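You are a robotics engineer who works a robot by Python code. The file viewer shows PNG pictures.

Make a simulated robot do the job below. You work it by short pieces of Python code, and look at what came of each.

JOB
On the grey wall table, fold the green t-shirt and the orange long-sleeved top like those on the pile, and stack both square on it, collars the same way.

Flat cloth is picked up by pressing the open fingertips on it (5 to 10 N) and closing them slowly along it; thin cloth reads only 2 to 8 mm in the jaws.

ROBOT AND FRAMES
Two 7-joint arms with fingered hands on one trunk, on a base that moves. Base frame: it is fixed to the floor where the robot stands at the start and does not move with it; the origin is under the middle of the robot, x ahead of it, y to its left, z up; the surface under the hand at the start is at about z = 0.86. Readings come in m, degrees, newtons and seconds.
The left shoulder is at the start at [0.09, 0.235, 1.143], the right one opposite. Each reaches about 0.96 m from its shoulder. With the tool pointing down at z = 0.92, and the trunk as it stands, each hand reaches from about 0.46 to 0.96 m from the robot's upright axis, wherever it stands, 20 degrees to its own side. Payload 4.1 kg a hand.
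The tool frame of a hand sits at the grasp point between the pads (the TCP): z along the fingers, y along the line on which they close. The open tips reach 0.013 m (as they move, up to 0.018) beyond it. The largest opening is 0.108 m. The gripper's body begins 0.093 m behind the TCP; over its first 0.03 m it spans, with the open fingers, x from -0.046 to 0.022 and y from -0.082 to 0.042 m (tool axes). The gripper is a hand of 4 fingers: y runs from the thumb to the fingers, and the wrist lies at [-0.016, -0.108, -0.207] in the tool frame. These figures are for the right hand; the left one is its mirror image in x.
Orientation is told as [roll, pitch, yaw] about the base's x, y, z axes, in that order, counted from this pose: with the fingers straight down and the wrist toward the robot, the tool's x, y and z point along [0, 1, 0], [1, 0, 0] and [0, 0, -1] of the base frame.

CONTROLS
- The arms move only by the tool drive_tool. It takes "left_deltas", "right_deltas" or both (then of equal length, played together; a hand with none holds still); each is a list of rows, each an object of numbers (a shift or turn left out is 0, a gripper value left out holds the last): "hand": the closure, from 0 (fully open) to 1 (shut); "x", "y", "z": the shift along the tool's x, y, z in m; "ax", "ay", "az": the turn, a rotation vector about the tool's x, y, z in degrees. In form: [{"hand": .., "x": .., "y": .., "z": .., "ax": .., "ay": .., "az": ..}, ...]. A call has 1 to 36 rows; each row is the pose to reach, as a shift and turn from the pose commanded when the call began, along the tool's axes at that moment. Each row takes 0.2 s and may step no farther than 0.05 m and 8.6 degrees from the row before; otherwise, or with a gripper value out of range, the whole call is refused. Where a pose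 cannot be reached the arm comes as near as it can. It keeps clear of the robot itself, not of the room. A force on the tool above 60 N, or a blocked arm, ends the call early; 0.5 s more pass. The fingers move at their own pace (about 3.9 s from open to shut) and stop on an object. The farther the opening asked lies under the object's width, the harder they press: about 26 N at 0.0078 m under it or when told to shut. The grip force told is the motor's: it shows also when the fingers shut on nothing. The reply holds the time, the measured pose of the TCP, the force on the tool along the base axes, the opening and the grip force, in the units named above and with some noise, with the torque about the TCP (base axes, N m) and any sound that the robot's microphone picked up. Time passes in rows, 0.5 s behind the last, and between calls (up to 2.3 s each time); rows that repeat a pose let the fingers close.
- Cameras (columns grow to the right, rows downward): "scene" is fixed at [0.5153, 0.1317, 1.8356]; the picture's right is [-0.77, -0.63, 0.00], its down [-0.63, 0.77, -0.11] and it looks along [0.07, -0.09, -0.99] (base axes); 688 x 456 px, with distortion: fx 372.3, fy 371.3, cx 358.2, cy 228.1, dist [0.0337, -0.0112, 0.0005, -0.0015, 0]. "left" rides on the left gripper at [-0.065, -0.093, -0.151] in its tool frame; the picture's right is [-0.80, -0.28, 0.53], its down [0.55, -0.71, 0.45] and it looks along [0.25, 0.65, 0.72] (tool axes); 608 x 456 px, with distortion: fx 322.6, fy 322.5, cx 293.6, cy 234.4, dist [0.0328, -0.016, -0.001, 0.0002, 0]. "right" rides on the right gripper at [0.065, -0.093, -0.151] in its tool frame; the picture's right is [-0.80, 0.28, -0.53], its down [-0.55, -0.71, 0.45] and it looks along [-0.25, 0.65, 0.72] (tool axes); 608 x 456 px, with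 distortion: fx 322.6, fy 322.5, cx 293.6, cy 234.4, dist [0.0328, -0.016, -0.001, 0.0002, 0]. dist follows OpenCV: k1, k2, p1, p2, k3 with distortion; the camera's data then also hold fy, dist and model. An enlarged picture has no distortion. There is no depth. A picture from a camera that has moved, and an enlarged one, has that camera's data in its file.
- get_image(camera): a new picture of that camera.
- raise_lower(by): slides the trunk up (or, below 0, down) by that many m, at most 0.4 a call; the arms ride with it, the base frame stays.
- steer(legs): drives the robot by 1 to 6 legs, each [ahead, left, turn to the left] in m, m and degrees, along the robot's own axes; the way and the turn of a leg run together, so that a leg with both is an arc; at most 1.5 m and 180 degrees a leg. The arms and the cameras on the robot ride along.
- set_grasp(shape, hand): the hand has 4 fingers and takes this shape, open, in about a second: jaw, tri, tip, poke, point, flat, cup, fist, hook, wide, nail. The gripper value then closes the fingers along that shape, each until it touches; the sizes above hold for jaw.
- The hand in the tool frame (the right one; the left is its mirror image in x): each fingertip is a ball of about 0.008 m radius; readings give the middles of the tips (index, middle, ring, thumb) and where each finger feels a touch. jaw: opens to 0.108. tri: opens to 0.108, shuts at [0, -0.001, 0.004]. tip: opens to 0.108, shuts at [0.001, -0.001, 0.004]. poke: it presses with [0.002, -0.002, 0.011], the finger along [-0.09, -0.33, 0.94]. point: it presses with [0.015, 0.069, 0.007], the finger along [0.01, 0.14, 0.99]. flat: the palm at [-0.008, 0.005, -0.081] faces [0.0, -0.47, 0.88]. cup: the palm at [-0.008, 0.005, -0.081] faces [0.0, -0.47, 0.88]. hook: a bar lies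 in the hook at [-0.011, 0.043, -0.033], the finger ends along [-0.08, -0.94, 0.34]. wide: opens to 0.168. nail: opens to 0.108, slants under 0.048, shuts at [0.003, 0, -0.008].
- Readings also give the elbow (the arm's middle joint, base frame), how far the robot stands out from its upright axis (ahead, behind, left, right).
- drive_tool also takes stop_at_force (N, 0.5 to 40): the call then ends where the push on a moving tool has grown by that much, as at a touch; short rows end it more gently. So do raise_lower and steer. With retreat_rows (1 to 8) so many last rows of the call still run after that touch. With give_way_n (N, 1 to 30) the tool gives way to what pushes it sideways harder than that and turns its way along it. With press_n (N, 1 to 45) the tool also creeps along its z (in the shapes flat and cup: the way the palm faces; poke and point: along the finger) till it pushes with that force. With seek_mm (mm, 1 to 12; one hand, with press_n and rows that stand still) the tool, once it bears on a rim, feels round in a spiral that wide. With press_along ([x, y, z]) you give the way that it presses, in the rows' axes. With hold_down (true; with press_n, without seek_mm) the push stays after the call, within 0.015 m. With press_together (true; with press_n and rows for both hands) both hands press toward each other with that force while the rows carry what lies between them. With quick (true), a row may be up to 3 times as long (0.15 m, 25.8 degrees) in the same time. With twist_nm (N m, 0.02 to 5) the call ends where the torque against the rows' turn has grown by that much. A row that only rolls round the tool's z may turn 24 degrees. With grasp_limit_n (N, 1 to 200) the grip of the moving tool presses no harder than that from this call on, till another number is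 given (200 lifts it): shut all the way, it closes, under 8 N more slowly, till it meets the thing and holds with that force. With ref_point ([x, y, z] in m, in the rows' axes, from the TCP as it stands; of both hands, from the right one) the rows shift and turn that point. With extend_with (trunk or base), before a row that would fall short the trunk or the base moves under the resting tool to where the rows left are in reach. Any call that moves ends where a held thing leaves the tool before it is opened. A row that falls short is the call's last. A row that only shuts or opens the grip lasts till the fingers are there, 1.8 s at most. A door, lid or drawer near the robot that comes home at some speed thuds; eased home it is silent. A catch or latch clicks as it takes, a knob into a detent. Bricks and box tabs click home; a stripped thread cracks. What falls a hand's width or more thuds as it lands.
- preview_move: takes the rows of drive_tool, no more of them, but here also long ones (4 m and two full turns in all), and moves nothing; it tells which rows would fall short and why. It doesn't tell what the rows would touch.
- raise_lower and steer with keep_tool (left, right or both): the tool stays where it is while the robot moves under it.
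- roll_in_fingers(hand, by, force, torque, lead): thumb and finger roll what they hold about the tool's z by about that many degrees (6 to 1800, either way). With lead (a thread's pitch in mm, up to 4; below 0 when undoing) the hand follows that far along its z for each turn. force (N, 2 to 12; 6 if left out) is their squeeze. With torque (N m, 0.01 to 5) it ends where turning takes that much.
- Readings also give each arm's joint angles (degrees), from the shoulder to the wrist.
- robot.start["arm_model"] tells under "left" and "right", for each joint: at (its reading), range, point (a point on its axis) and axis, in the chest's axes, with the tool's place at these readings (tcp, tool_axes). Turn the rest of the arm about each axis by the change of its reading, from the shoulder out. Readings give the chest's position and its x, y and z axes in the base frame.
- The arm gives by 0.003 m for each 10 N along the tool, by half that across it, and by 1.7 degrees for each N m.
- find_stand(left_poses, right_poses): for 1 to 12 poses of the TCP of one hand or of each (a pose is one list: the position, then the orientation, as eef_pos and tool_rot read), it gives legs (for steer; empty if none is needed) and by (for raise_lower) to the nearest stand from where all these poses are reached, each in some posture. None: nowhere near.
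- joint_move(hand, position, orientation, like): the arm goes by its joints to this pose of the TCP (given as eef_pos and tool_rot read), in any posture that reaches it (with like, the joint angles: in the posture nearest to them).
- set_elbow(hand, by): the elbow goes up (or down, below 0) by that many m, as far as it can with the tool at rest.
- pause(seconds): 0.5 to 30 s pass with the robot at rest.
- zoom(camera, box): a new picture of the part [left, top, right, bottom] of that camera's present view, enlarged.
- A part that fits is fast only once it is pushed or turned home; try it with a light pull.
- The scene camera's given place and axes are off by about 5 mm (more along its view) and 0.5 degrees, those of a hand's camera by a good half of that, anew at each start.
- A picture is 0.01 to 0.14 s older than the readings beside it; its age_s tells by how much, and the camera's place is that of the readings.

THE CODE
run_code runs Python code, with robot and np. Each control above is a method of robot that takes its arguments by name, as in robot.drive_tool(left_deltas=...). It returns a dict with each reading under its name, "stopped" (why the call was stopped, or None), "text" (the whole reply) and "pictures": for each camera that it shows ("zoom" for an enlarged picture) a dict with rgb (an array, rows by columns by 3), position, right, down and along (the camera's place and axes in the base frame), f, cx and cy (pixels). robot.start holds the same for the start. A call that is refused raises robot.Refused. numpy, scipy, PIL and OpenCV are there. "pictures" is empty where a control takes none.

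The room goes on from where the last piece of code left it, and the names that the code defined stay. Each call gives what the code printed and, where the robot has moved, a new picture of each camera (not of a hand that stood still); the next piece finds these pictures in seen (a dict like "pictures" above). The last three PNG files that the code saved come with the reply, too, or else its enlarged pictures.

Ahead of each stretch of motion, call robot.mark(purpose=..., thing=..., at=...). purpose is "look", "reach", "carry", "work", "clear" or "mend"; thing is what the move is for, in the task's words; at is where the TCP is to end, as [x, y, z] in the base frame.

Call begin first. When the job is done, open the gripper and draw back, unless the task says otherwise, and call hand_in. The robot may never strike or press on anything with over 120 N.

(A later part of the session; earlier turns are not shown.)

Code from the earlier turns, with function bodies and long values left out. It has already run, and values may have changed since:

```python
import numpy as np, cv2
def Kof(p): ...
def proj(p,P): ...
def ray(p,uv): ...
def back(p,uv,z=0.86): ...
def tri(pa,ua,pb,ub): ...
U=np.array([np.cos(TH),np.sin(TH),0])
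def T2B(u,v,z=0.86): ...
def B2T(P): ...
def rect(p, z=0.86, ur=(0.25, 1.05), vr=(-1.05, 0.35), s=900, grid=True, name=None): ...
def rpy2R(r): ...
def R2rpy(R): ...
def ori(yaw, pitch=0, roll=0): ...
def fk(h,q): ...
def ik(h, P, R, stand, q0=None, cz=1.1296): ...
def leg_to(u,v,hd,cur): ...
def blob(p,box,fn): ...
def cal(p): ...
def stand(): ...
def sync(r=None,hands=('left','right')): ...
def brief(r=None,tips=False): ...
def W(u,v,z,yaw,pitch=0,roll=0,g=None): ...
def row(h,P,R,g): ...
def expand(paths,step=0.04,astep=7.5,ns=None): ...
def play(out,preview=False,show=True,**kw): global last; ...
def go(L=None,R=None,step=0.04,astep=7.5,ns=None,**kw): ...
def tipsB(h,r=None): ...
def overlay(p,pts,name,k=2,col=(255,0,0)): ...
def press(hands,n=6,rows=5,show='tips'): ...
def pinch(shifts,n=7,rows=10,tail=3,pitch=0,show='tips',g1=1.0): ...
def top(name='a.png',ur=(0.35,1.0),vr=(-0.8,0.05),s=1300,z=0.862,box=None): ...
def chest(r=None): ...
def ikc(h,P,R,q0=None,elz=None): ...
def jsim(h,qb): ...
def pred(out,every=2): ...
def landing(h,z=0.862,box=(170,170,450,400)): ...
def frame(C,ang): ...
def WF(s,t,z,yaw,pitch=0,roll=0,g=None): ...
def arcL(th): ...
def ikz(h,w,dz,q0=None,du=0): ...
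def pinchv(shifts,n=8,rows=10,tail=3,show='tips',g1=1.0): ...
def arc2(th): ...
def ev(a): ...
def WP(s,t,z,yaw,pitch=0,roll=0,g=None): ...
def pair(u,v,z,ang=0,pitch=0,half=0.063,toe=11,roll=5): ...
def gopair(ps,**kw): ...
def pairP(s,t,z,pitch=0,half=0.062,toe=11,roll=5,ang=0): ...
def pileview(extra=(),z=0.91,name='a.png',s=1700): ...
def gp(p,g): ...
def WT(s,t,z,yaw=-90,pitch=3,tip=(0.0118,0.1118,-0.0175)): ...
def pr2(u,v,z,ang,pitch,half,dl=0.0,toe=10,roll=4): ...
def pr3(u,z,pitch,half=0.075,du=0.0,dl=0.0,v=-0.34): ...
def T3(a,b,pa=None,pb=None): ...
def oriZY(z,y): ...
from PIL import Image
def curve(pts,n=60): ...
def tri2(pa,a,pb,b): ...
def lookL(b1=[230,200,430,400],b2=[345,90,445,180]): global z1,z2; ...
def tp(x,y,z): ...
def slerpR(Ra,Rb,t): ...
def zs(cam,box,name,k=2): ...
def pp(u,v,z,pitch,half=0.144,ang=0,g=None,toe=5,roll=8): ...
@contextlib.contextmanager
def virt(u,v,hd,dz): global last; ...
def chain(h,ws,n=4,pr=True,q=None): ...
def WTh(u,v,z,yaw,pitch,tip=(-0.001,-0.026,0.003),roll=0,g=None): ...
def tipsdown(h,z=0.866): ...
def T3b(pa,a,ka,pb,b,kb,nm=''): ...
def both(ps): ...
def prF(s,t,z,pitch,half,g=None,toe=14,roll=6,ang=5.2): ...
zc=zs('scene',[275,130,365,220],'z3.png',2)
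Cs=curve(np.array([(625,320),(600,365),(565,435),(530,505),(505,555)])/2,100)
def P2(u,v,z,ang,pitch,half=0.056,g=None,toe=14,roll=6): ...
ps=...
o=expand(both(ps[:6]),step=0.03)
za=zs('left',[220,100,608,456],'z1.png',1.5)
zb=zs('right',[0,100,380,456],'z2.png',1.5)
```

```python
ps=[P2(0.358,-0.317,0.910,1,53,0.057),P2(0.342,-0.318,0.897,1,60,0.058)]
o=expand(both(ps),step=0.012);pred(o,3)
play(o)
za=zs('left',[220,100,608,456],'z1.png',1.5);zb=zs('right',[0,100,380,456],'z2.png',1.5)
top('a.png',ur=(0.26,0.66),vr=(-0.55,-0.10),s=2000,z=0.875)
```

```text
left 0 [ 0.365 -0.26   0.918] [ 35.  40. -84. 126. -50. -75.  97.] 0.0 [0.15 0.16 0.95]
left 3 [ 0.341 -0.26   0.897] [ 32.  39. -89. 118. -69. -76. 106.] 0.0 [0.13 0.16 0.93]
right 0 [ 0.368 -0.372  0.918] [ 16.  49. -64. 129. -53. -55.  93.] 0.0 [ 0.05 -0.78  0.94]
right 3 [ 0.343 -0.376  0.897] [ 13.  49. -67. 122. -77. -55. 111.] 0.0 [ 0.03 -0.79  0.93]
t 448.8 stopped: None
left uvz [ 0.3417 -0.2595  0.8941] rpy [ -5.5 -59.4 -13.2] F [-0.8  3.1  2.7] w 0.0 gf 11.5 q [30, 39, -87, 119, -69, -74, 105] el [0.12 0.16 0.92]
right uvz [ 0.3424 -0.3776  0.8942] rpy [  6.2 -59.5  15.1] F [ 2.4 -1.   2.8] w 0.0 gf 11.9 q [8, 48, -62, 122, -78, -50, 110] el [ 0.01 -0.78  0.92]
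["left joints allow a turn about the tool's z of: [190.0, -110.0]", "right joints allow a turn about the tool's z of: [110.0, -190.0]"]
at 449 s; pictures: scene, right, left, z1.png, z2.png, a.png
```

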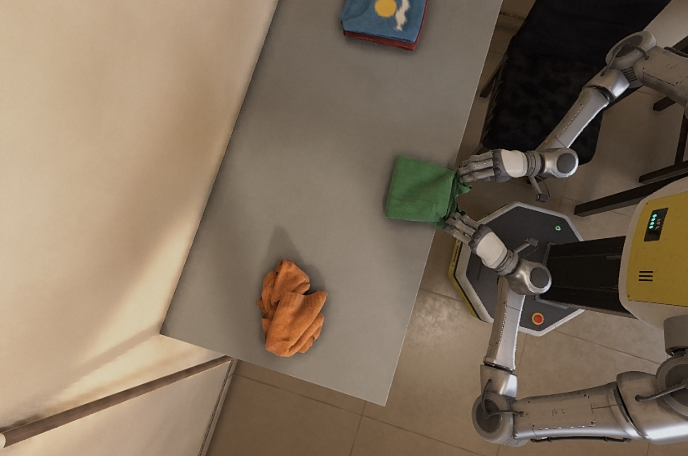

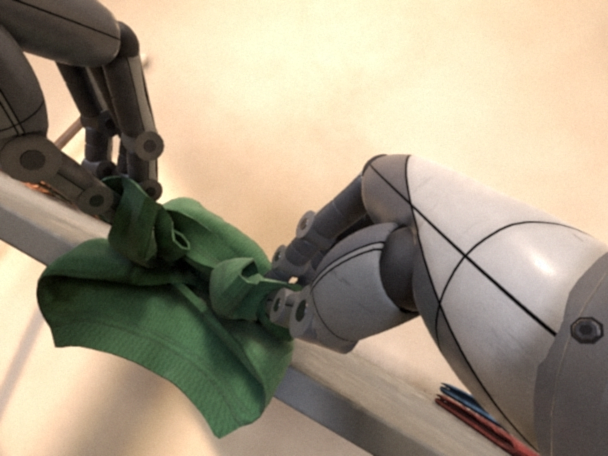

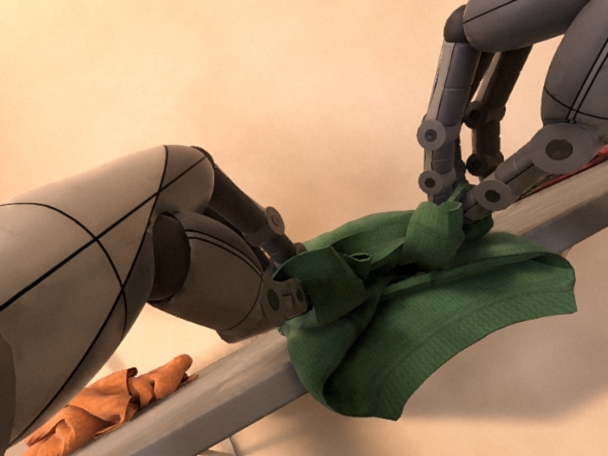

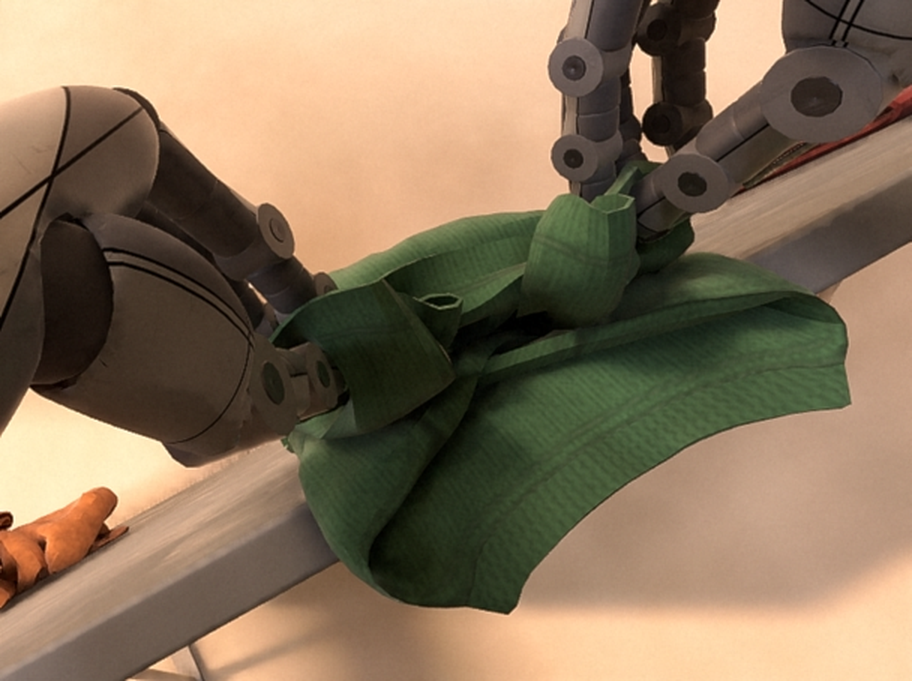

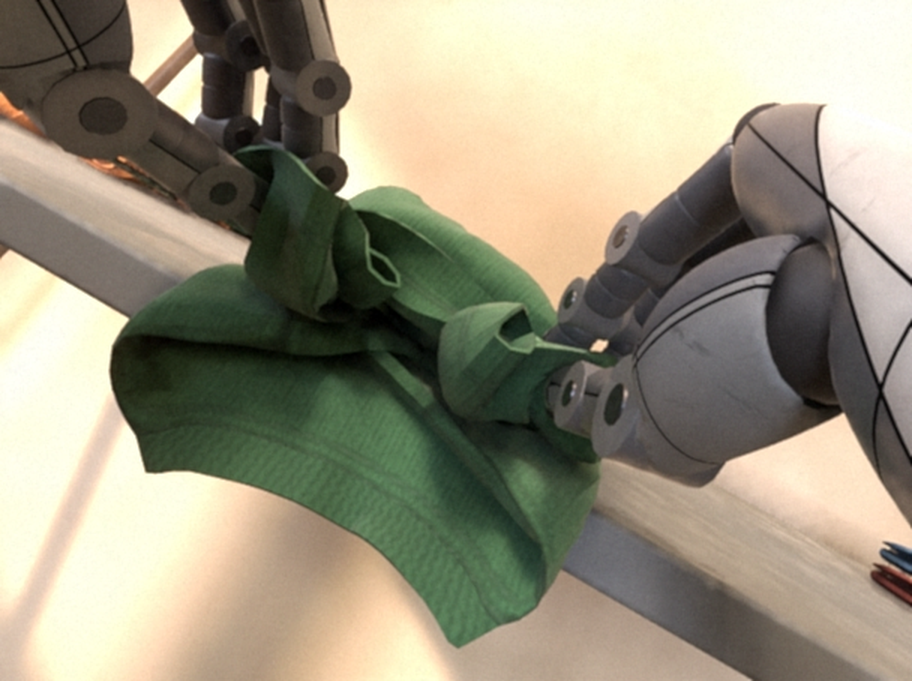

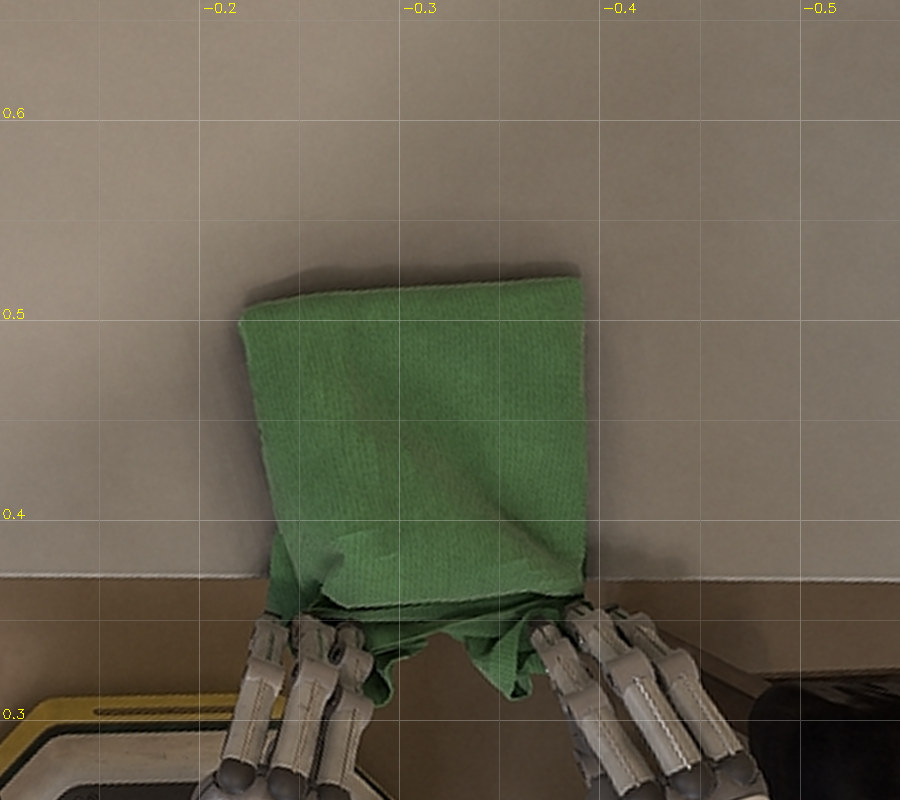

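```python
for nm,a,b in [('collar L',(513,612),(147,470)),('collar R',(850,404),(458,647)),('corner L',(372,560),(122,345)),('corner R',(838,312),(542,560))]:
    T3b(za,a,1.5,zb,b,1.5,nm)
# table edge top/bottom from left cam assuming u=0.365
for pz,pts in ((za,[(150,578),(200,640)]),(zb,[(700,565),(700,645)])):
    for a in pts:
        r=ray(pz,[np.array(a)/1.5])[0];t=(0.365-pz['position']@U)/(r@U);print(B2T(pz['position']+t*r).round(3))
```

```text
collar L [ 0.341 -0.277  0.814] [-0.402  0.029] 0.0024
collar R [ 0.324 -0.379  0.824] [-0.428 -0.071] 0.003
corner L [ 0.341 -0.25   0.842] [-0.399  0.057] 0.0065
corner R [ 0.32  -0.388  0.849] [-0.433 -0.079] 0.003
[[ 0.365 -0.182  0.867]]
[[ 0.365 -0.188  0.844]]
[[ 0.365 -0.435  0.861]]
[[ 0.365 -0.445  0.84 ]]
at 449 s; pictures: none, as the robot has not moved
```

```python
ps=[P2(0.329,-0.318,0.892,1,62,0.058)]
o=expand(both(ps),step=0.007)
robot.mark(purpose='work',thing='green t-shirt',at=ps[-1][0][0].tolist())
play(o,show=False)
L=[W(0.327,-0.260,0.892,-13,62,-6,0.88),W(0.322,-0.260,0.893,-13,63,-6,0.77),W(0.312,-0.260,0.893,-13,64,-6,0.68),W(0.295,-0.259,0.892,-13,65,-6,0.58),W(0.280,-0.258,0.886,-12,66,-5,0.5),W(0.275,-0.256,0.874,-11,67,-4,0.42),W(0.275,-0.254,0.862,-10,68,-3,0.34),W(0.275,-0.253,0.852,-10,70,-2,0.26),W(0.277,-0.252,0.846,-10,70,0,0.18)]
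o=expand({'left':L},step=0.04);o['left']+=[o['left'][-1]]*5;pred(o,4)
robot.mark(purpose='reach',thing='green t-shirt',at=T2B(0.35,-0.256,0.865).tolist())
play(o,show='tips')
za=zs('left',[220,100,608,456],'z1.png',1.5);zb=zs('right',[0,100,380,456],'z2.png',1.5)
top('a.png',ur=(0.22,0.62),vr=(-0.55,-0.10),s=2000,z=0.875)
```

```text
left 0 [ 0.327 -0.26   0.892] [ 28.  39. -88. 117. -74. -74. 107.] 0.0 [0.11 0.16 0.92]
left 4 [ 0.28  -0.258  0.886] [ 24.  37. -91. 117. -83. -80. 106.] 0.0 [0.08 0.15 0.9 ]
left 8 [ 0.277 -0.252  0.846] [ 21.  32. -91. 106. -89. -86. 109.] 0.0 [0.06 0.13 0.88]
left 12 [ 0.277 -0.252  0.846] [ 21.  32. -91. 106. -89. -86. 109.] 0.0 [0.06 0.13 0.88]
left 13 [ 0.277 -0.252  0.846] [ 21.  32. -91. 106. -89. -86. 109.] 0.0 [0.06 0.13 0.88]
t 453.9 stopped: None
left uvz [ 0.2762 -0.2511  0.844 ] rpy [  0.5 -69.4 -10.3] F [-1.2 -0.5  2. ] w 0.0901 gf 0.1 q [20, 32, -91, 107, -89, -86, 108] el [0.06 0.13 0.88]
   tips [[-0.0091, 0.0519, 0.0044], [0.0092, 0.0516, 0.0047], [0.0268, 0.0533, 0.0016], [0.0062, -0.0521, 0.0028]] {}
right uvz [ 0.3288 -0.3775  0.8895] rpy [  6.4 -61.6  14.9] F [ 2.4 -1.5  2.5] w 0.0 gf 12.1 q [7, 48, -63, 120, -84, -51, 114] el [-0.   -0.78  0.92]
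   tips [[0.0098, 0.0105, 0.0056], [-0.0098, 0.0092, 0.0051], [-0.0264, 0.0009, -0.0006], [0.0026, -0.0038, 0.0022]] {}
["left joints allow a turn about the tool's z of: [230.0, -120.0]"]
at 455 s; pictures: scene, right, left, z1.png, z2.png, a.png
```

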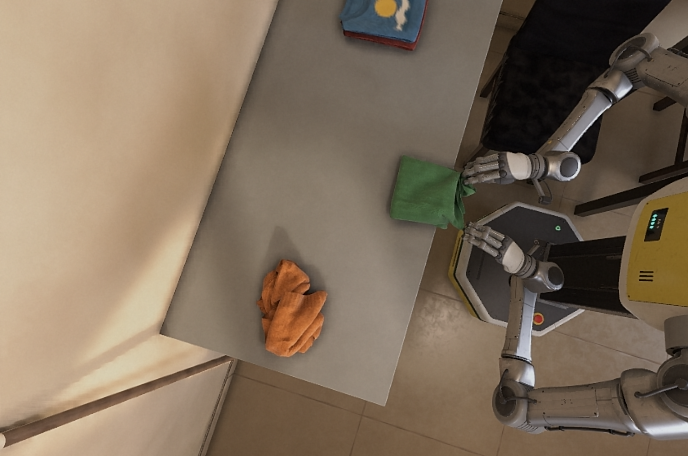

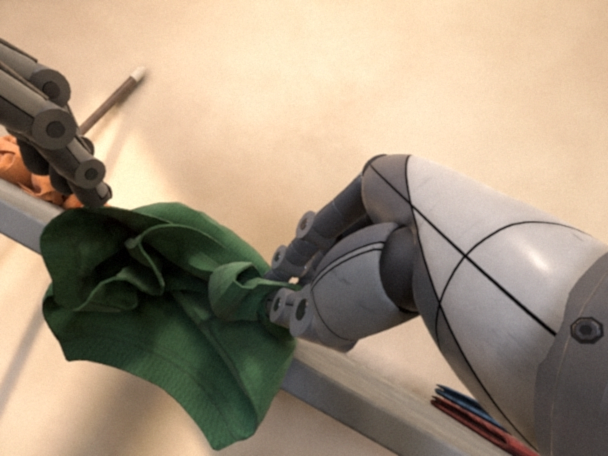

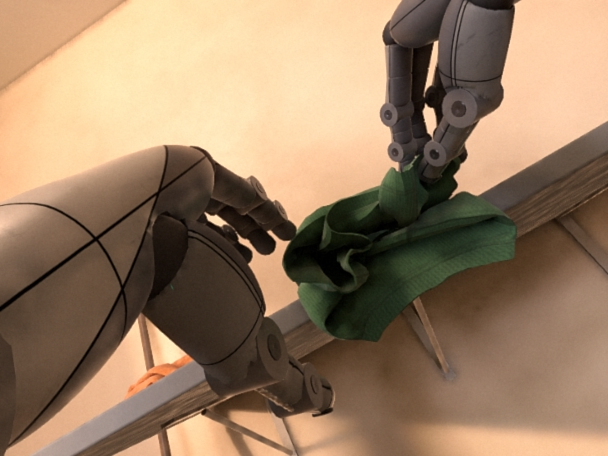

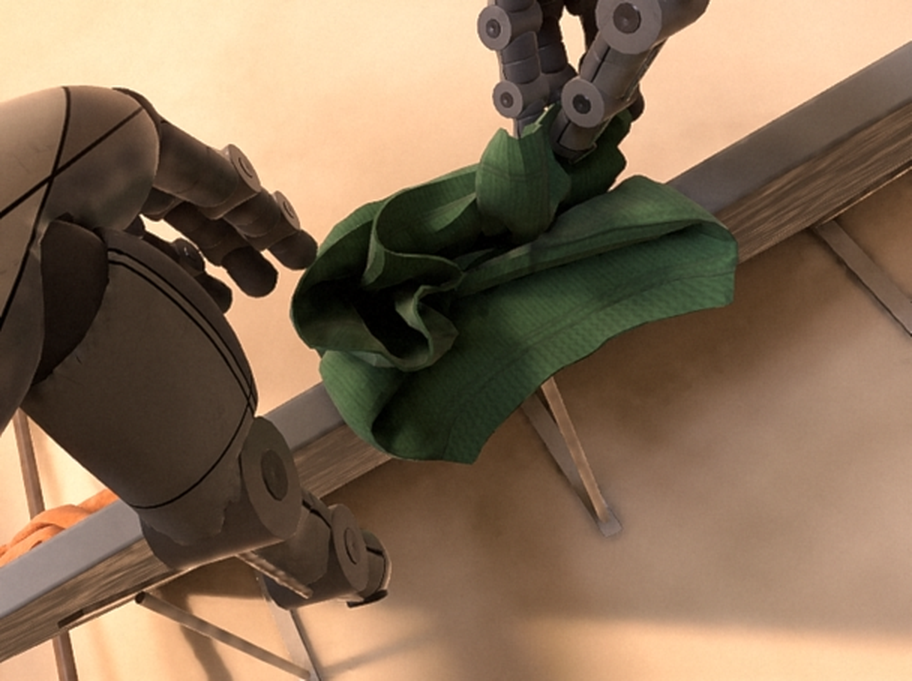

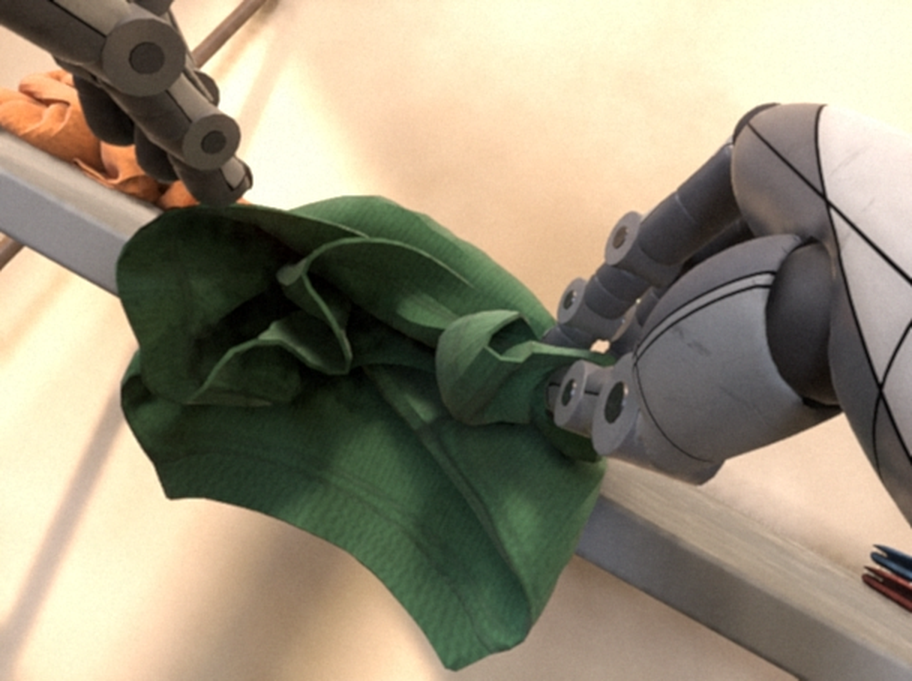

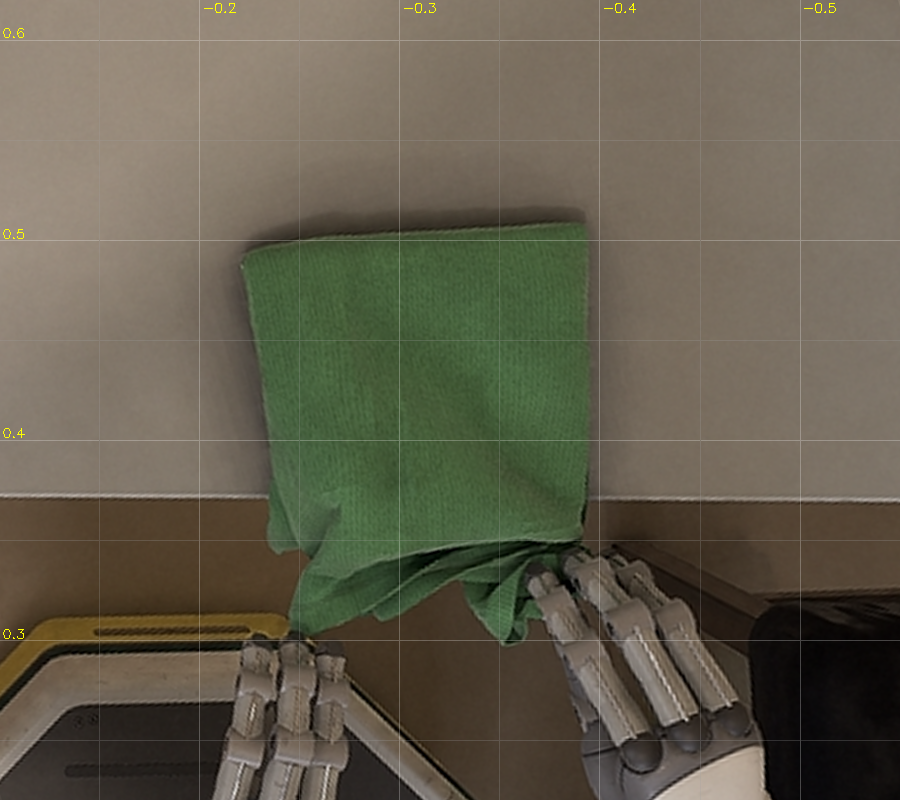

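```python
def ytip(g): return 0.061-0.052*g
def WThg(u,v,z,yaw,pitch,roll,g):
    R=ori(yaw,pitch,roll);return (T2B(u,v,z)-R@np.array([0,-ytip(g),0.003]),R,g)
L=[WThg(0.268,-0.250,0.797,-10,74,0,0.08),WThg(0.275,-0.250,0.798,-10,78,0,0.03),WThg(0.30,-0.252,0.798,-10,80,0,0.03),WThg(0.33,-0.254,0.797,-10,80,0,0.03),WThg(0.360,-0.256,0.797,-10,80,0,0.03)]
o=expand({'left':L},step=0.015,ns=[2,2,0,0,0]);pred(o,4)
play(o,show='tips')
za=zs('left',[150,130,480,440],'z1.png',1.5);zb=zs('right',[0,130,300,456],'z2.png',1.5)
```

```text
left 0 [ 0.279 -0.252  0.849] [ 21.  32. -90. 105. -91. -86. 110.] 0.0 [0.06 0.13 0.88]
left 4 [ 0.296 -0.252  0.857] [ 23.  31. -90. 100. -95. -88. 114.] 0.0 [0.08 0.12 0.88]
left 8 [ 0.337 -0.255  0.856] [ 26.  30. -88.  96. -93. -86. 118.] 0.0 [0.1  0.11 0.89]
left 11 [ 0.367 -0.257  0.856] [ 28.  30. -86.  93. -91. -85. 120.] 0.0 [0.12 0.11 0.89]
t 459.9 stopped: None
left uvz [ 0.3665 -0.2563  0.8536] rpy [  0.8 -79.5 -10.5] F [-2.   1.5 -0.1] w 0.1069 gf 0.1 q [28, 30, -86, 94, -90, -85, 120] el [0.11 0.11 0.89]
   tips [[-0.0091, 0.0605, 0.0043], [0.0097, 0.0592, 0.004], [0.0275, 0.0599, -0.0002], [0.0065, -0.0598, 0.002]] {}
right uvz [ 0.3288 -0.3776  0.8895] rpy [  6.4 -61.6  14.9] F [ 2.3 -1.5  2.7] w 0.0 gf 11.7 q [7, 48, -63, 121, -84, -51, 114] el [-0.   -0.78  0.92]
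   tips [[0.0098, 0.0105, 0.0056], [-0.0098, 0.0092, 0.0051], [-0.0264, 0.0009, -0.0006], [0.0026, -0.0038, 0.0022]] {}
["left joints allow a turn about the tool's z of: [240.0, -90.0]"]
at 460 s; pictures: scene, left, z1.png, z2.png
```

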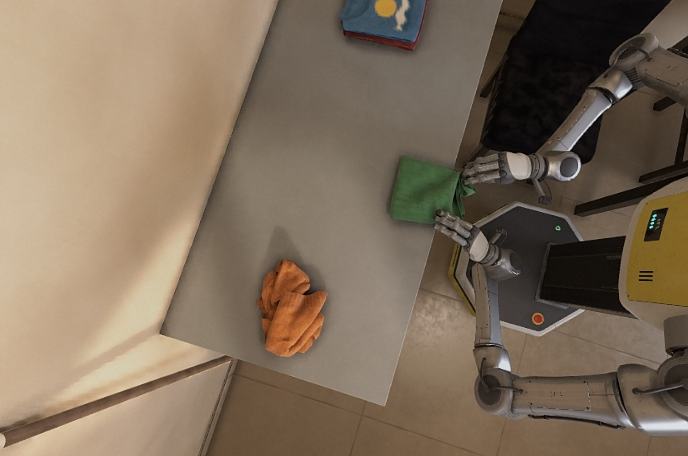

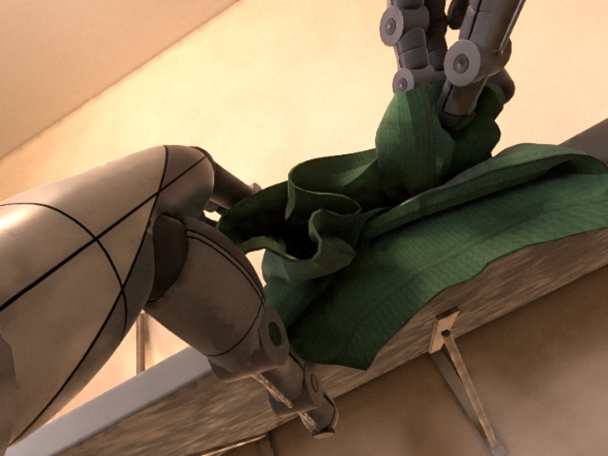

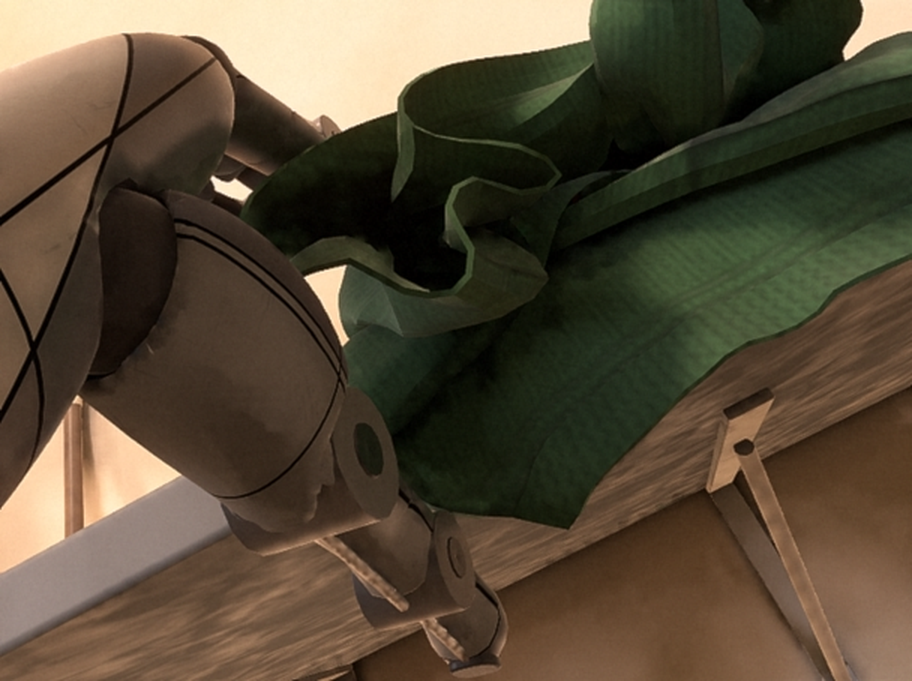

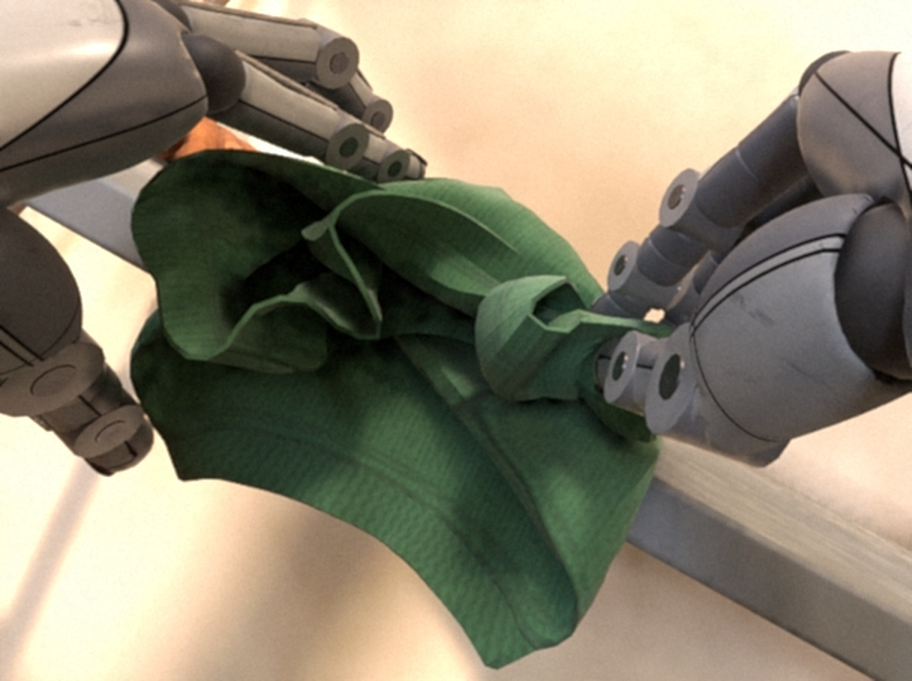

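```python
key=np.array([[0.03,0.360,-0.256,0.797],[0.12,0.360,-0.262,0.804],[0.25,0.357,-0.266,0.817],[0.40,0.350,-0.266,0.831],[0.6,0.349,-0.264,0.848],[0.72,0.349,-0.263,0.854],[1.0,0.349,-0.262,0.859]])
gs=np.linspace(0.03,1.0,20)[1:]
rows=[WThg(*[np.interp(g,key[:,0],key[:,k]) for k in (1,2,3)],-10,80-6*g,0,float(g)) for g in gs]
rows+=[rows[-1]]*3
robot.mark(purpose='reach',thing='green t-shirt',at=rows[-1][0].tolist())
play({'left':rows},show='tips')
za=zs('left',[150,130,480,440],'z1.png',1.5);zb=zs('right',[0,130,300,456],'z2.png',1.5)
top('a.png',ur=(0.22,0.62),vr=(-0.55,-0.10),s=2000,z=0.875)
```

```text
t 465.4 stopped: None
left uvz [ 0.3479 -0.261   0.868 ] rpy [  0.  -73.9  -9.8] F [-0.5  1.1  6.4] w 0.0 gf 25.8 q [27, 31, -87, 102, -86, -83, 112] el [0.11 0.12 0.89]
   tips [[-0.0096, 0.0088, 0.0062], [0.0109, 0.009, 0.0068], [0.0271, 0.0012, 0.0005], [-0.0013, -0.0109, 0.0039]] {}
right uvz [ 0.3285 -0.3775  0.8895] rpy [  6.4 -61.6  15. ] F [ 2.1 -1.4  2.7] w 0.0 gf 11.6 q [7, 48, -63, 121, -84, -51, 114] el [-0.   -0.78  0.92]
   tips [[0.0098, 0.0105, 0.0056], [-0.0098, 0.0092, 0.0051], [-0.0264, 0.0009, -0.0006], [0.0026, -0.0038, 0.0022]] {}
["left joints allow a turn about the tool's z of: [210.0, -70.0]"]
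at 465 s; pictures: scene, left, z1.png, z2.png, a.png
```

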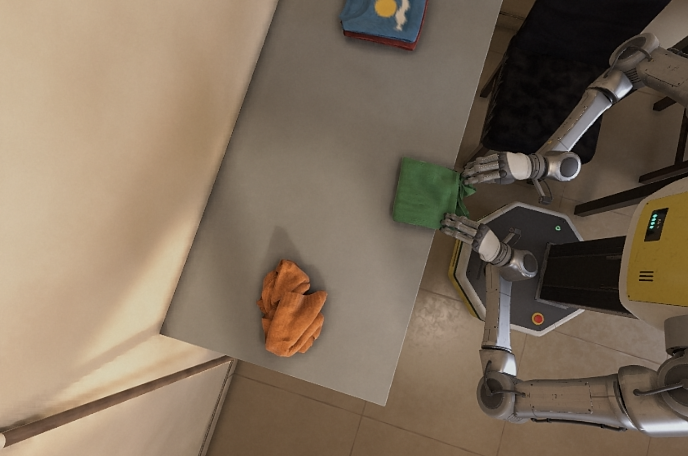

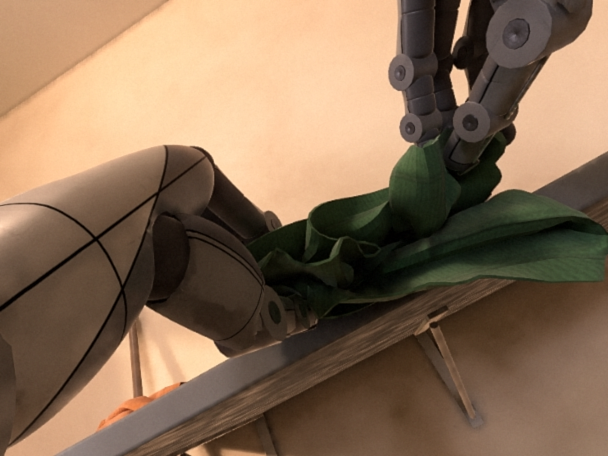

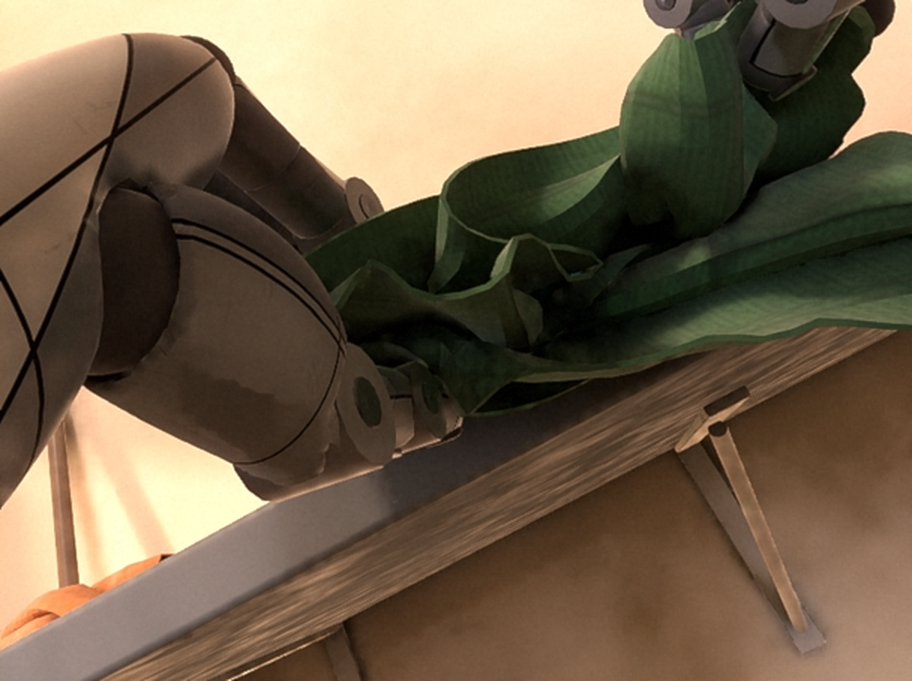

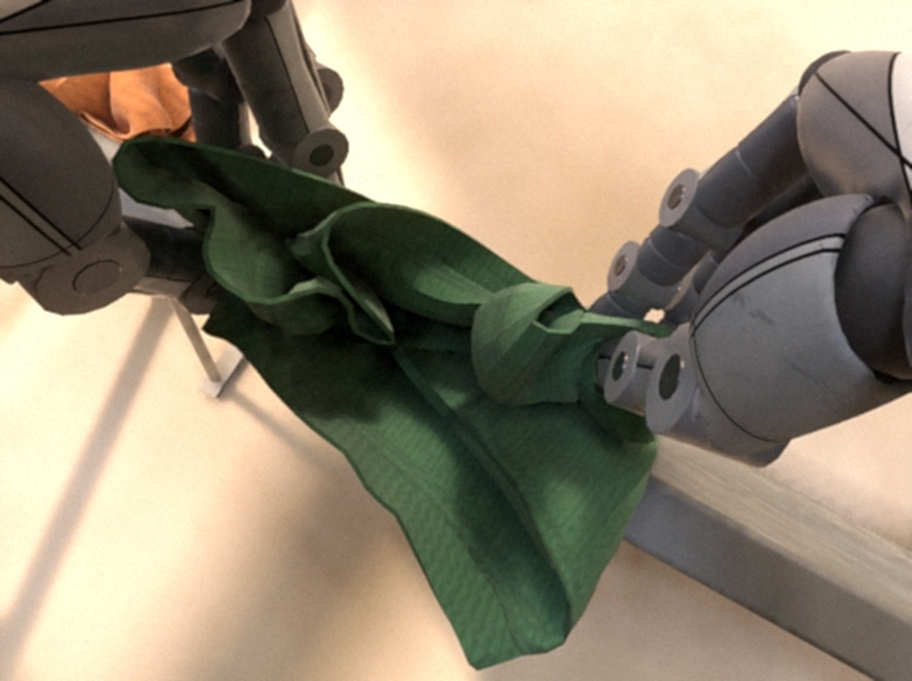

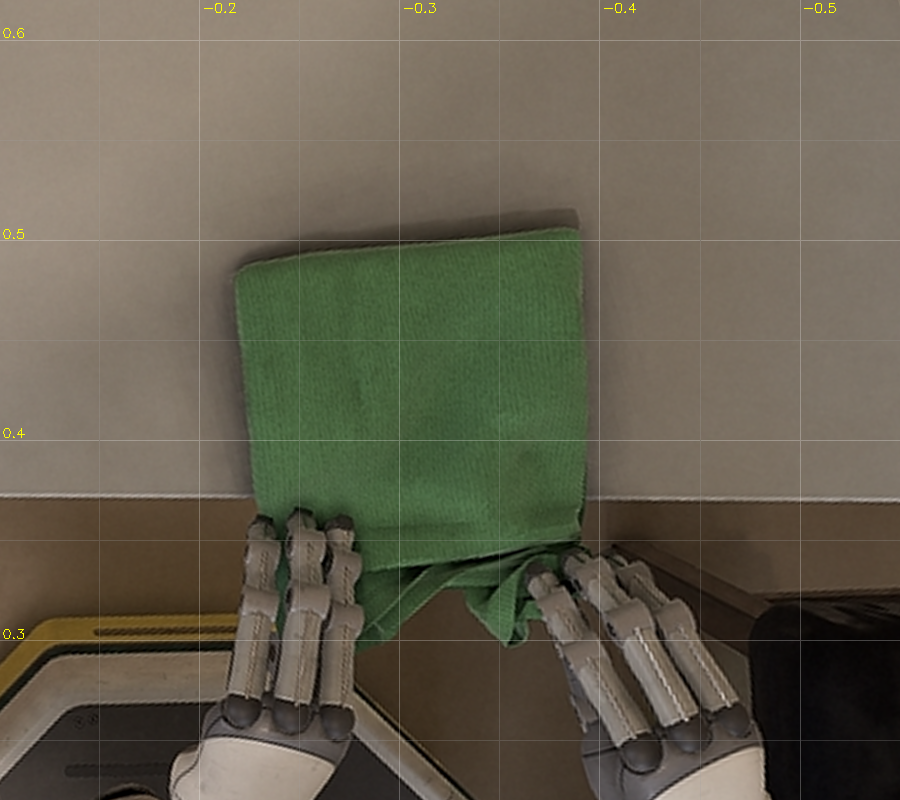

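```python
T3b(za,(470,415),1.5,zb,(207,330),1.5,'collar L?');T3b(za,(510,385),1.5,zb,(207,330),1.5,'collar L?')
print(B2T(tipsB('left')).round(3) if 'tipsB' in globals() else '')
def zsg(cam,box,name,k=2,gam=0.6):
    z=robot.zoom(camera=cam,box=box)['pictures']['zoom'];g=((z['rgb']/255.)**gam*255).astype(np.uint8)
    Image.fromarray(g).resize((int(g.shape[1]*k),int(g.shape[0]*k)),Image.LANCZOS).save(name);return z
za=zsg('left',[240,220,420,350],'z1.png',2);zb=zsg('right',[20,180,220,340],'z2.png',2)
```

```text
collar L? [ 0.315 -0.275  0.845] [-0.427  0.034] 0.005
collar L? [ 0.303 -0.285  0.846] [-0.441  0.025] 0.0002
[[ 0.355 -0.272  0.875]
 [ 0.359 -0.252  0.875]
 [ 0.353 -0.234  0.869]
 [ 0.348 -0.262  0.856]]
at 465 s; pictures: z1.png, z2.png
```

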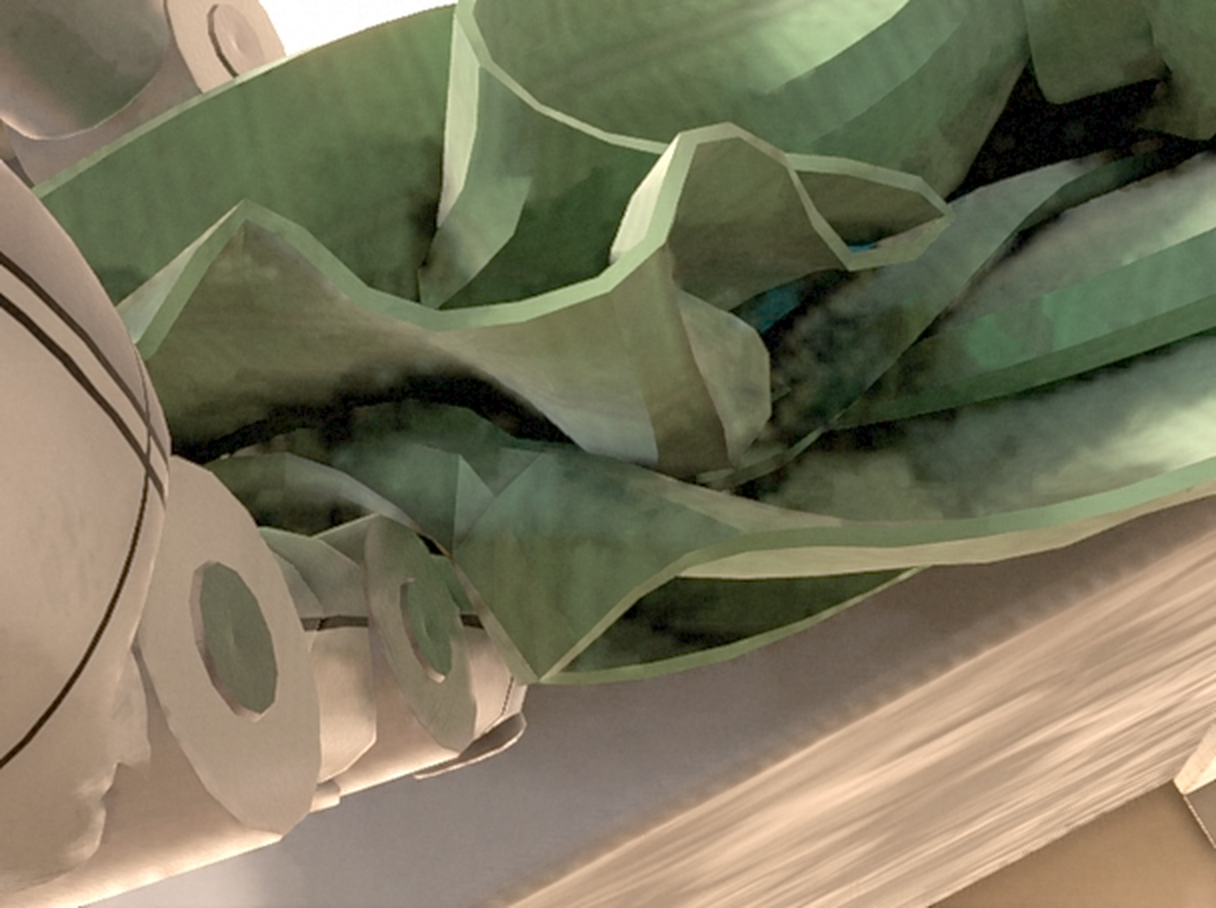

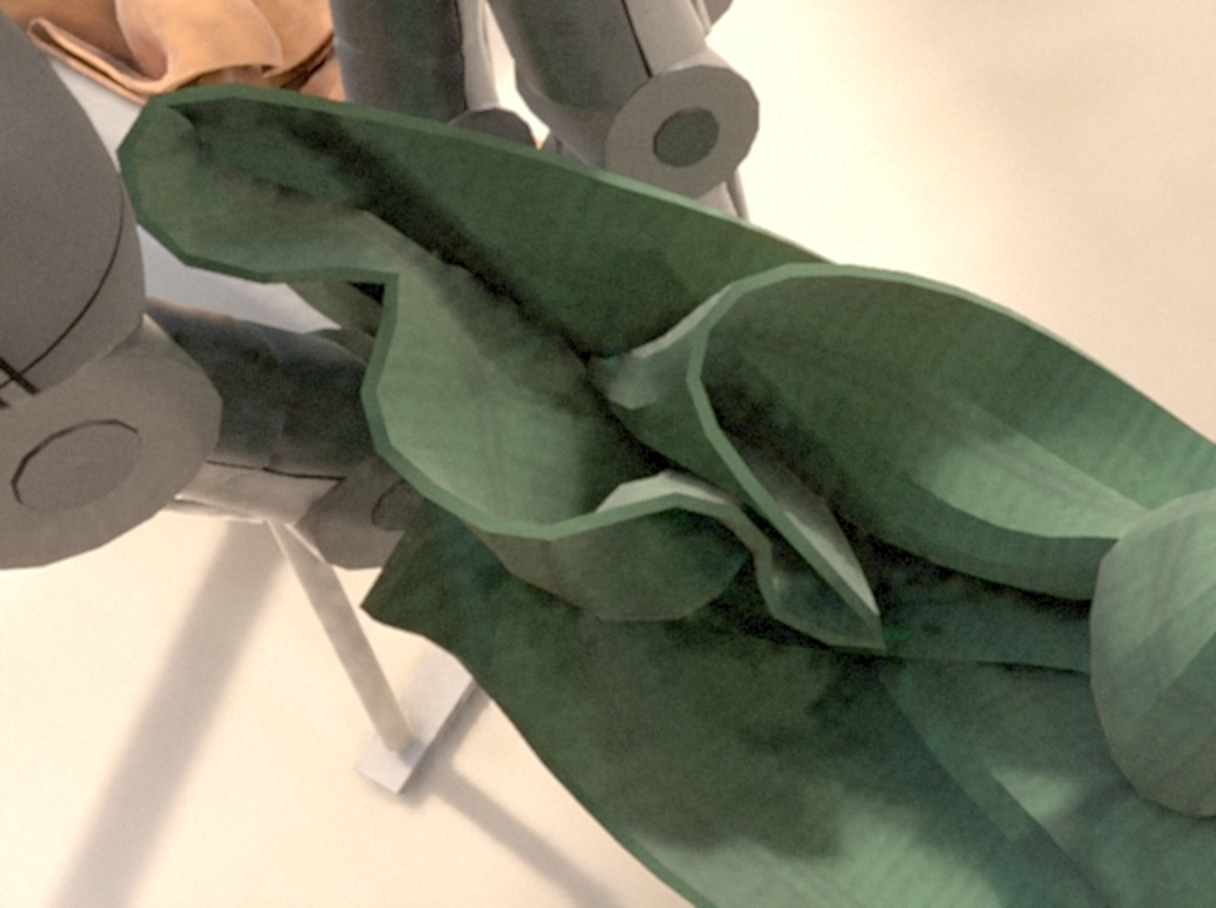

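```python
R=[W(0.327,-0.376,0.892,15,62,6,0.88),W(0.322,-0.376,0.893,15,63,6,0.77),W(0.312,-0.376,0.893,15,64,6,0.68),W(0.295,-0.377,0.892,14,65,6,0.58),W(0.278,-0.378,0.888,13,67,5,0.5),W(0.268,-0.379,0.878,12,69,4,0.42),W(0.265,-0.379,0.868,11,72,3,0.34),W(0.265,-0.379,0.860,10,75,2,0.26),W(0.266,-0.379,0.856,10,78,0,0.15),W(0.268,-0.379,0.855,10,80,0,0.03)]
o=expand({'right':R},step=0.04);o['right']+=[o['right'][-1]]*7;pred(o,4)
robot.mark(purpose='reach',thing='green t-shirt',at=T2B(0.35,-0.368,0.868).tolist())
play(o,show='tips')
za=zsg('left',[300,100,608,380],'z1.png',1.5,0.8);zb=zsg('right',[60,130,400,440],'z2.png',1.5,0.8)
top('a.png',ur=(0.22,0.62),vr=(-0.55,-0.10),s=2000,z=0.875)
```

```text
right 0 [ 0.327 -0.376  0.892] [  7.  47. -63. 120. -84. -51. 114.] 0.0 [-0.   -0.78  0.92]
right 4 [ 0.278 -0.378  0.888] [  2.  46. -66. 120. -95. -58. 116.] 0.0 [-0.04 -0.78  0.91]
right 8 [ 0.266 -0.379  0.856] [   1.   39.  -67.  107. -110.  -72.  122.] 0.0 [-0.04 -0.74  0.88]
right 12 [ 0.268 -0.379  0.855] [   1.   39.  -67.  105. -112.  -73.  124.] 0.0 [-0.04 -0.74  0.88]
right 16 [ 0.268 -0.379  0.855] [   1.   39.  -67.  105. -112.  -73.  124.] 0.0 [-0.04 -0.74  0.88]
t 470.1 stopped: None
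left uvz [ 0.3475 -0.2614  0.8681] rpy [  0.7 -73.6 -10.7] F [-1.1 -0.1  6.5] w 0.0 gf 26.0 q [27, 31, -87, 102, -86, -83, 112] el [0.11 0.12 0.89]
   tips [[-0.0089, 0.0089, 0.0064], [0.0127, 0.0089, 0.0059], [0.0271, 0.0012, 0.0005], [-0.0013, -0.0109, 0.0039]] {}
right uvz [ 0.2674 -0.3808  0.8527] rpy [  0.6 -79.6   9.6] F [ 1.5 -0.7  3.8] w 0.1049 gf 0.1 q [0, 39, -66, 106, -113, -71, 125] el [-0.05 -0.74  0.88]
   tips [[0.0084, 0.0579, 0.0048], [-0.0106, 0.0599, 0.004], [-0.0281, 0.0604, 0.0012], [-0.007, -0.0599, 0.0021]] {}
["right joints allow a turn about the tool's z of: [100.0, -80.0]"]
at 470 s; pictures: scene, right, z1.png, z2.png, a.png
```

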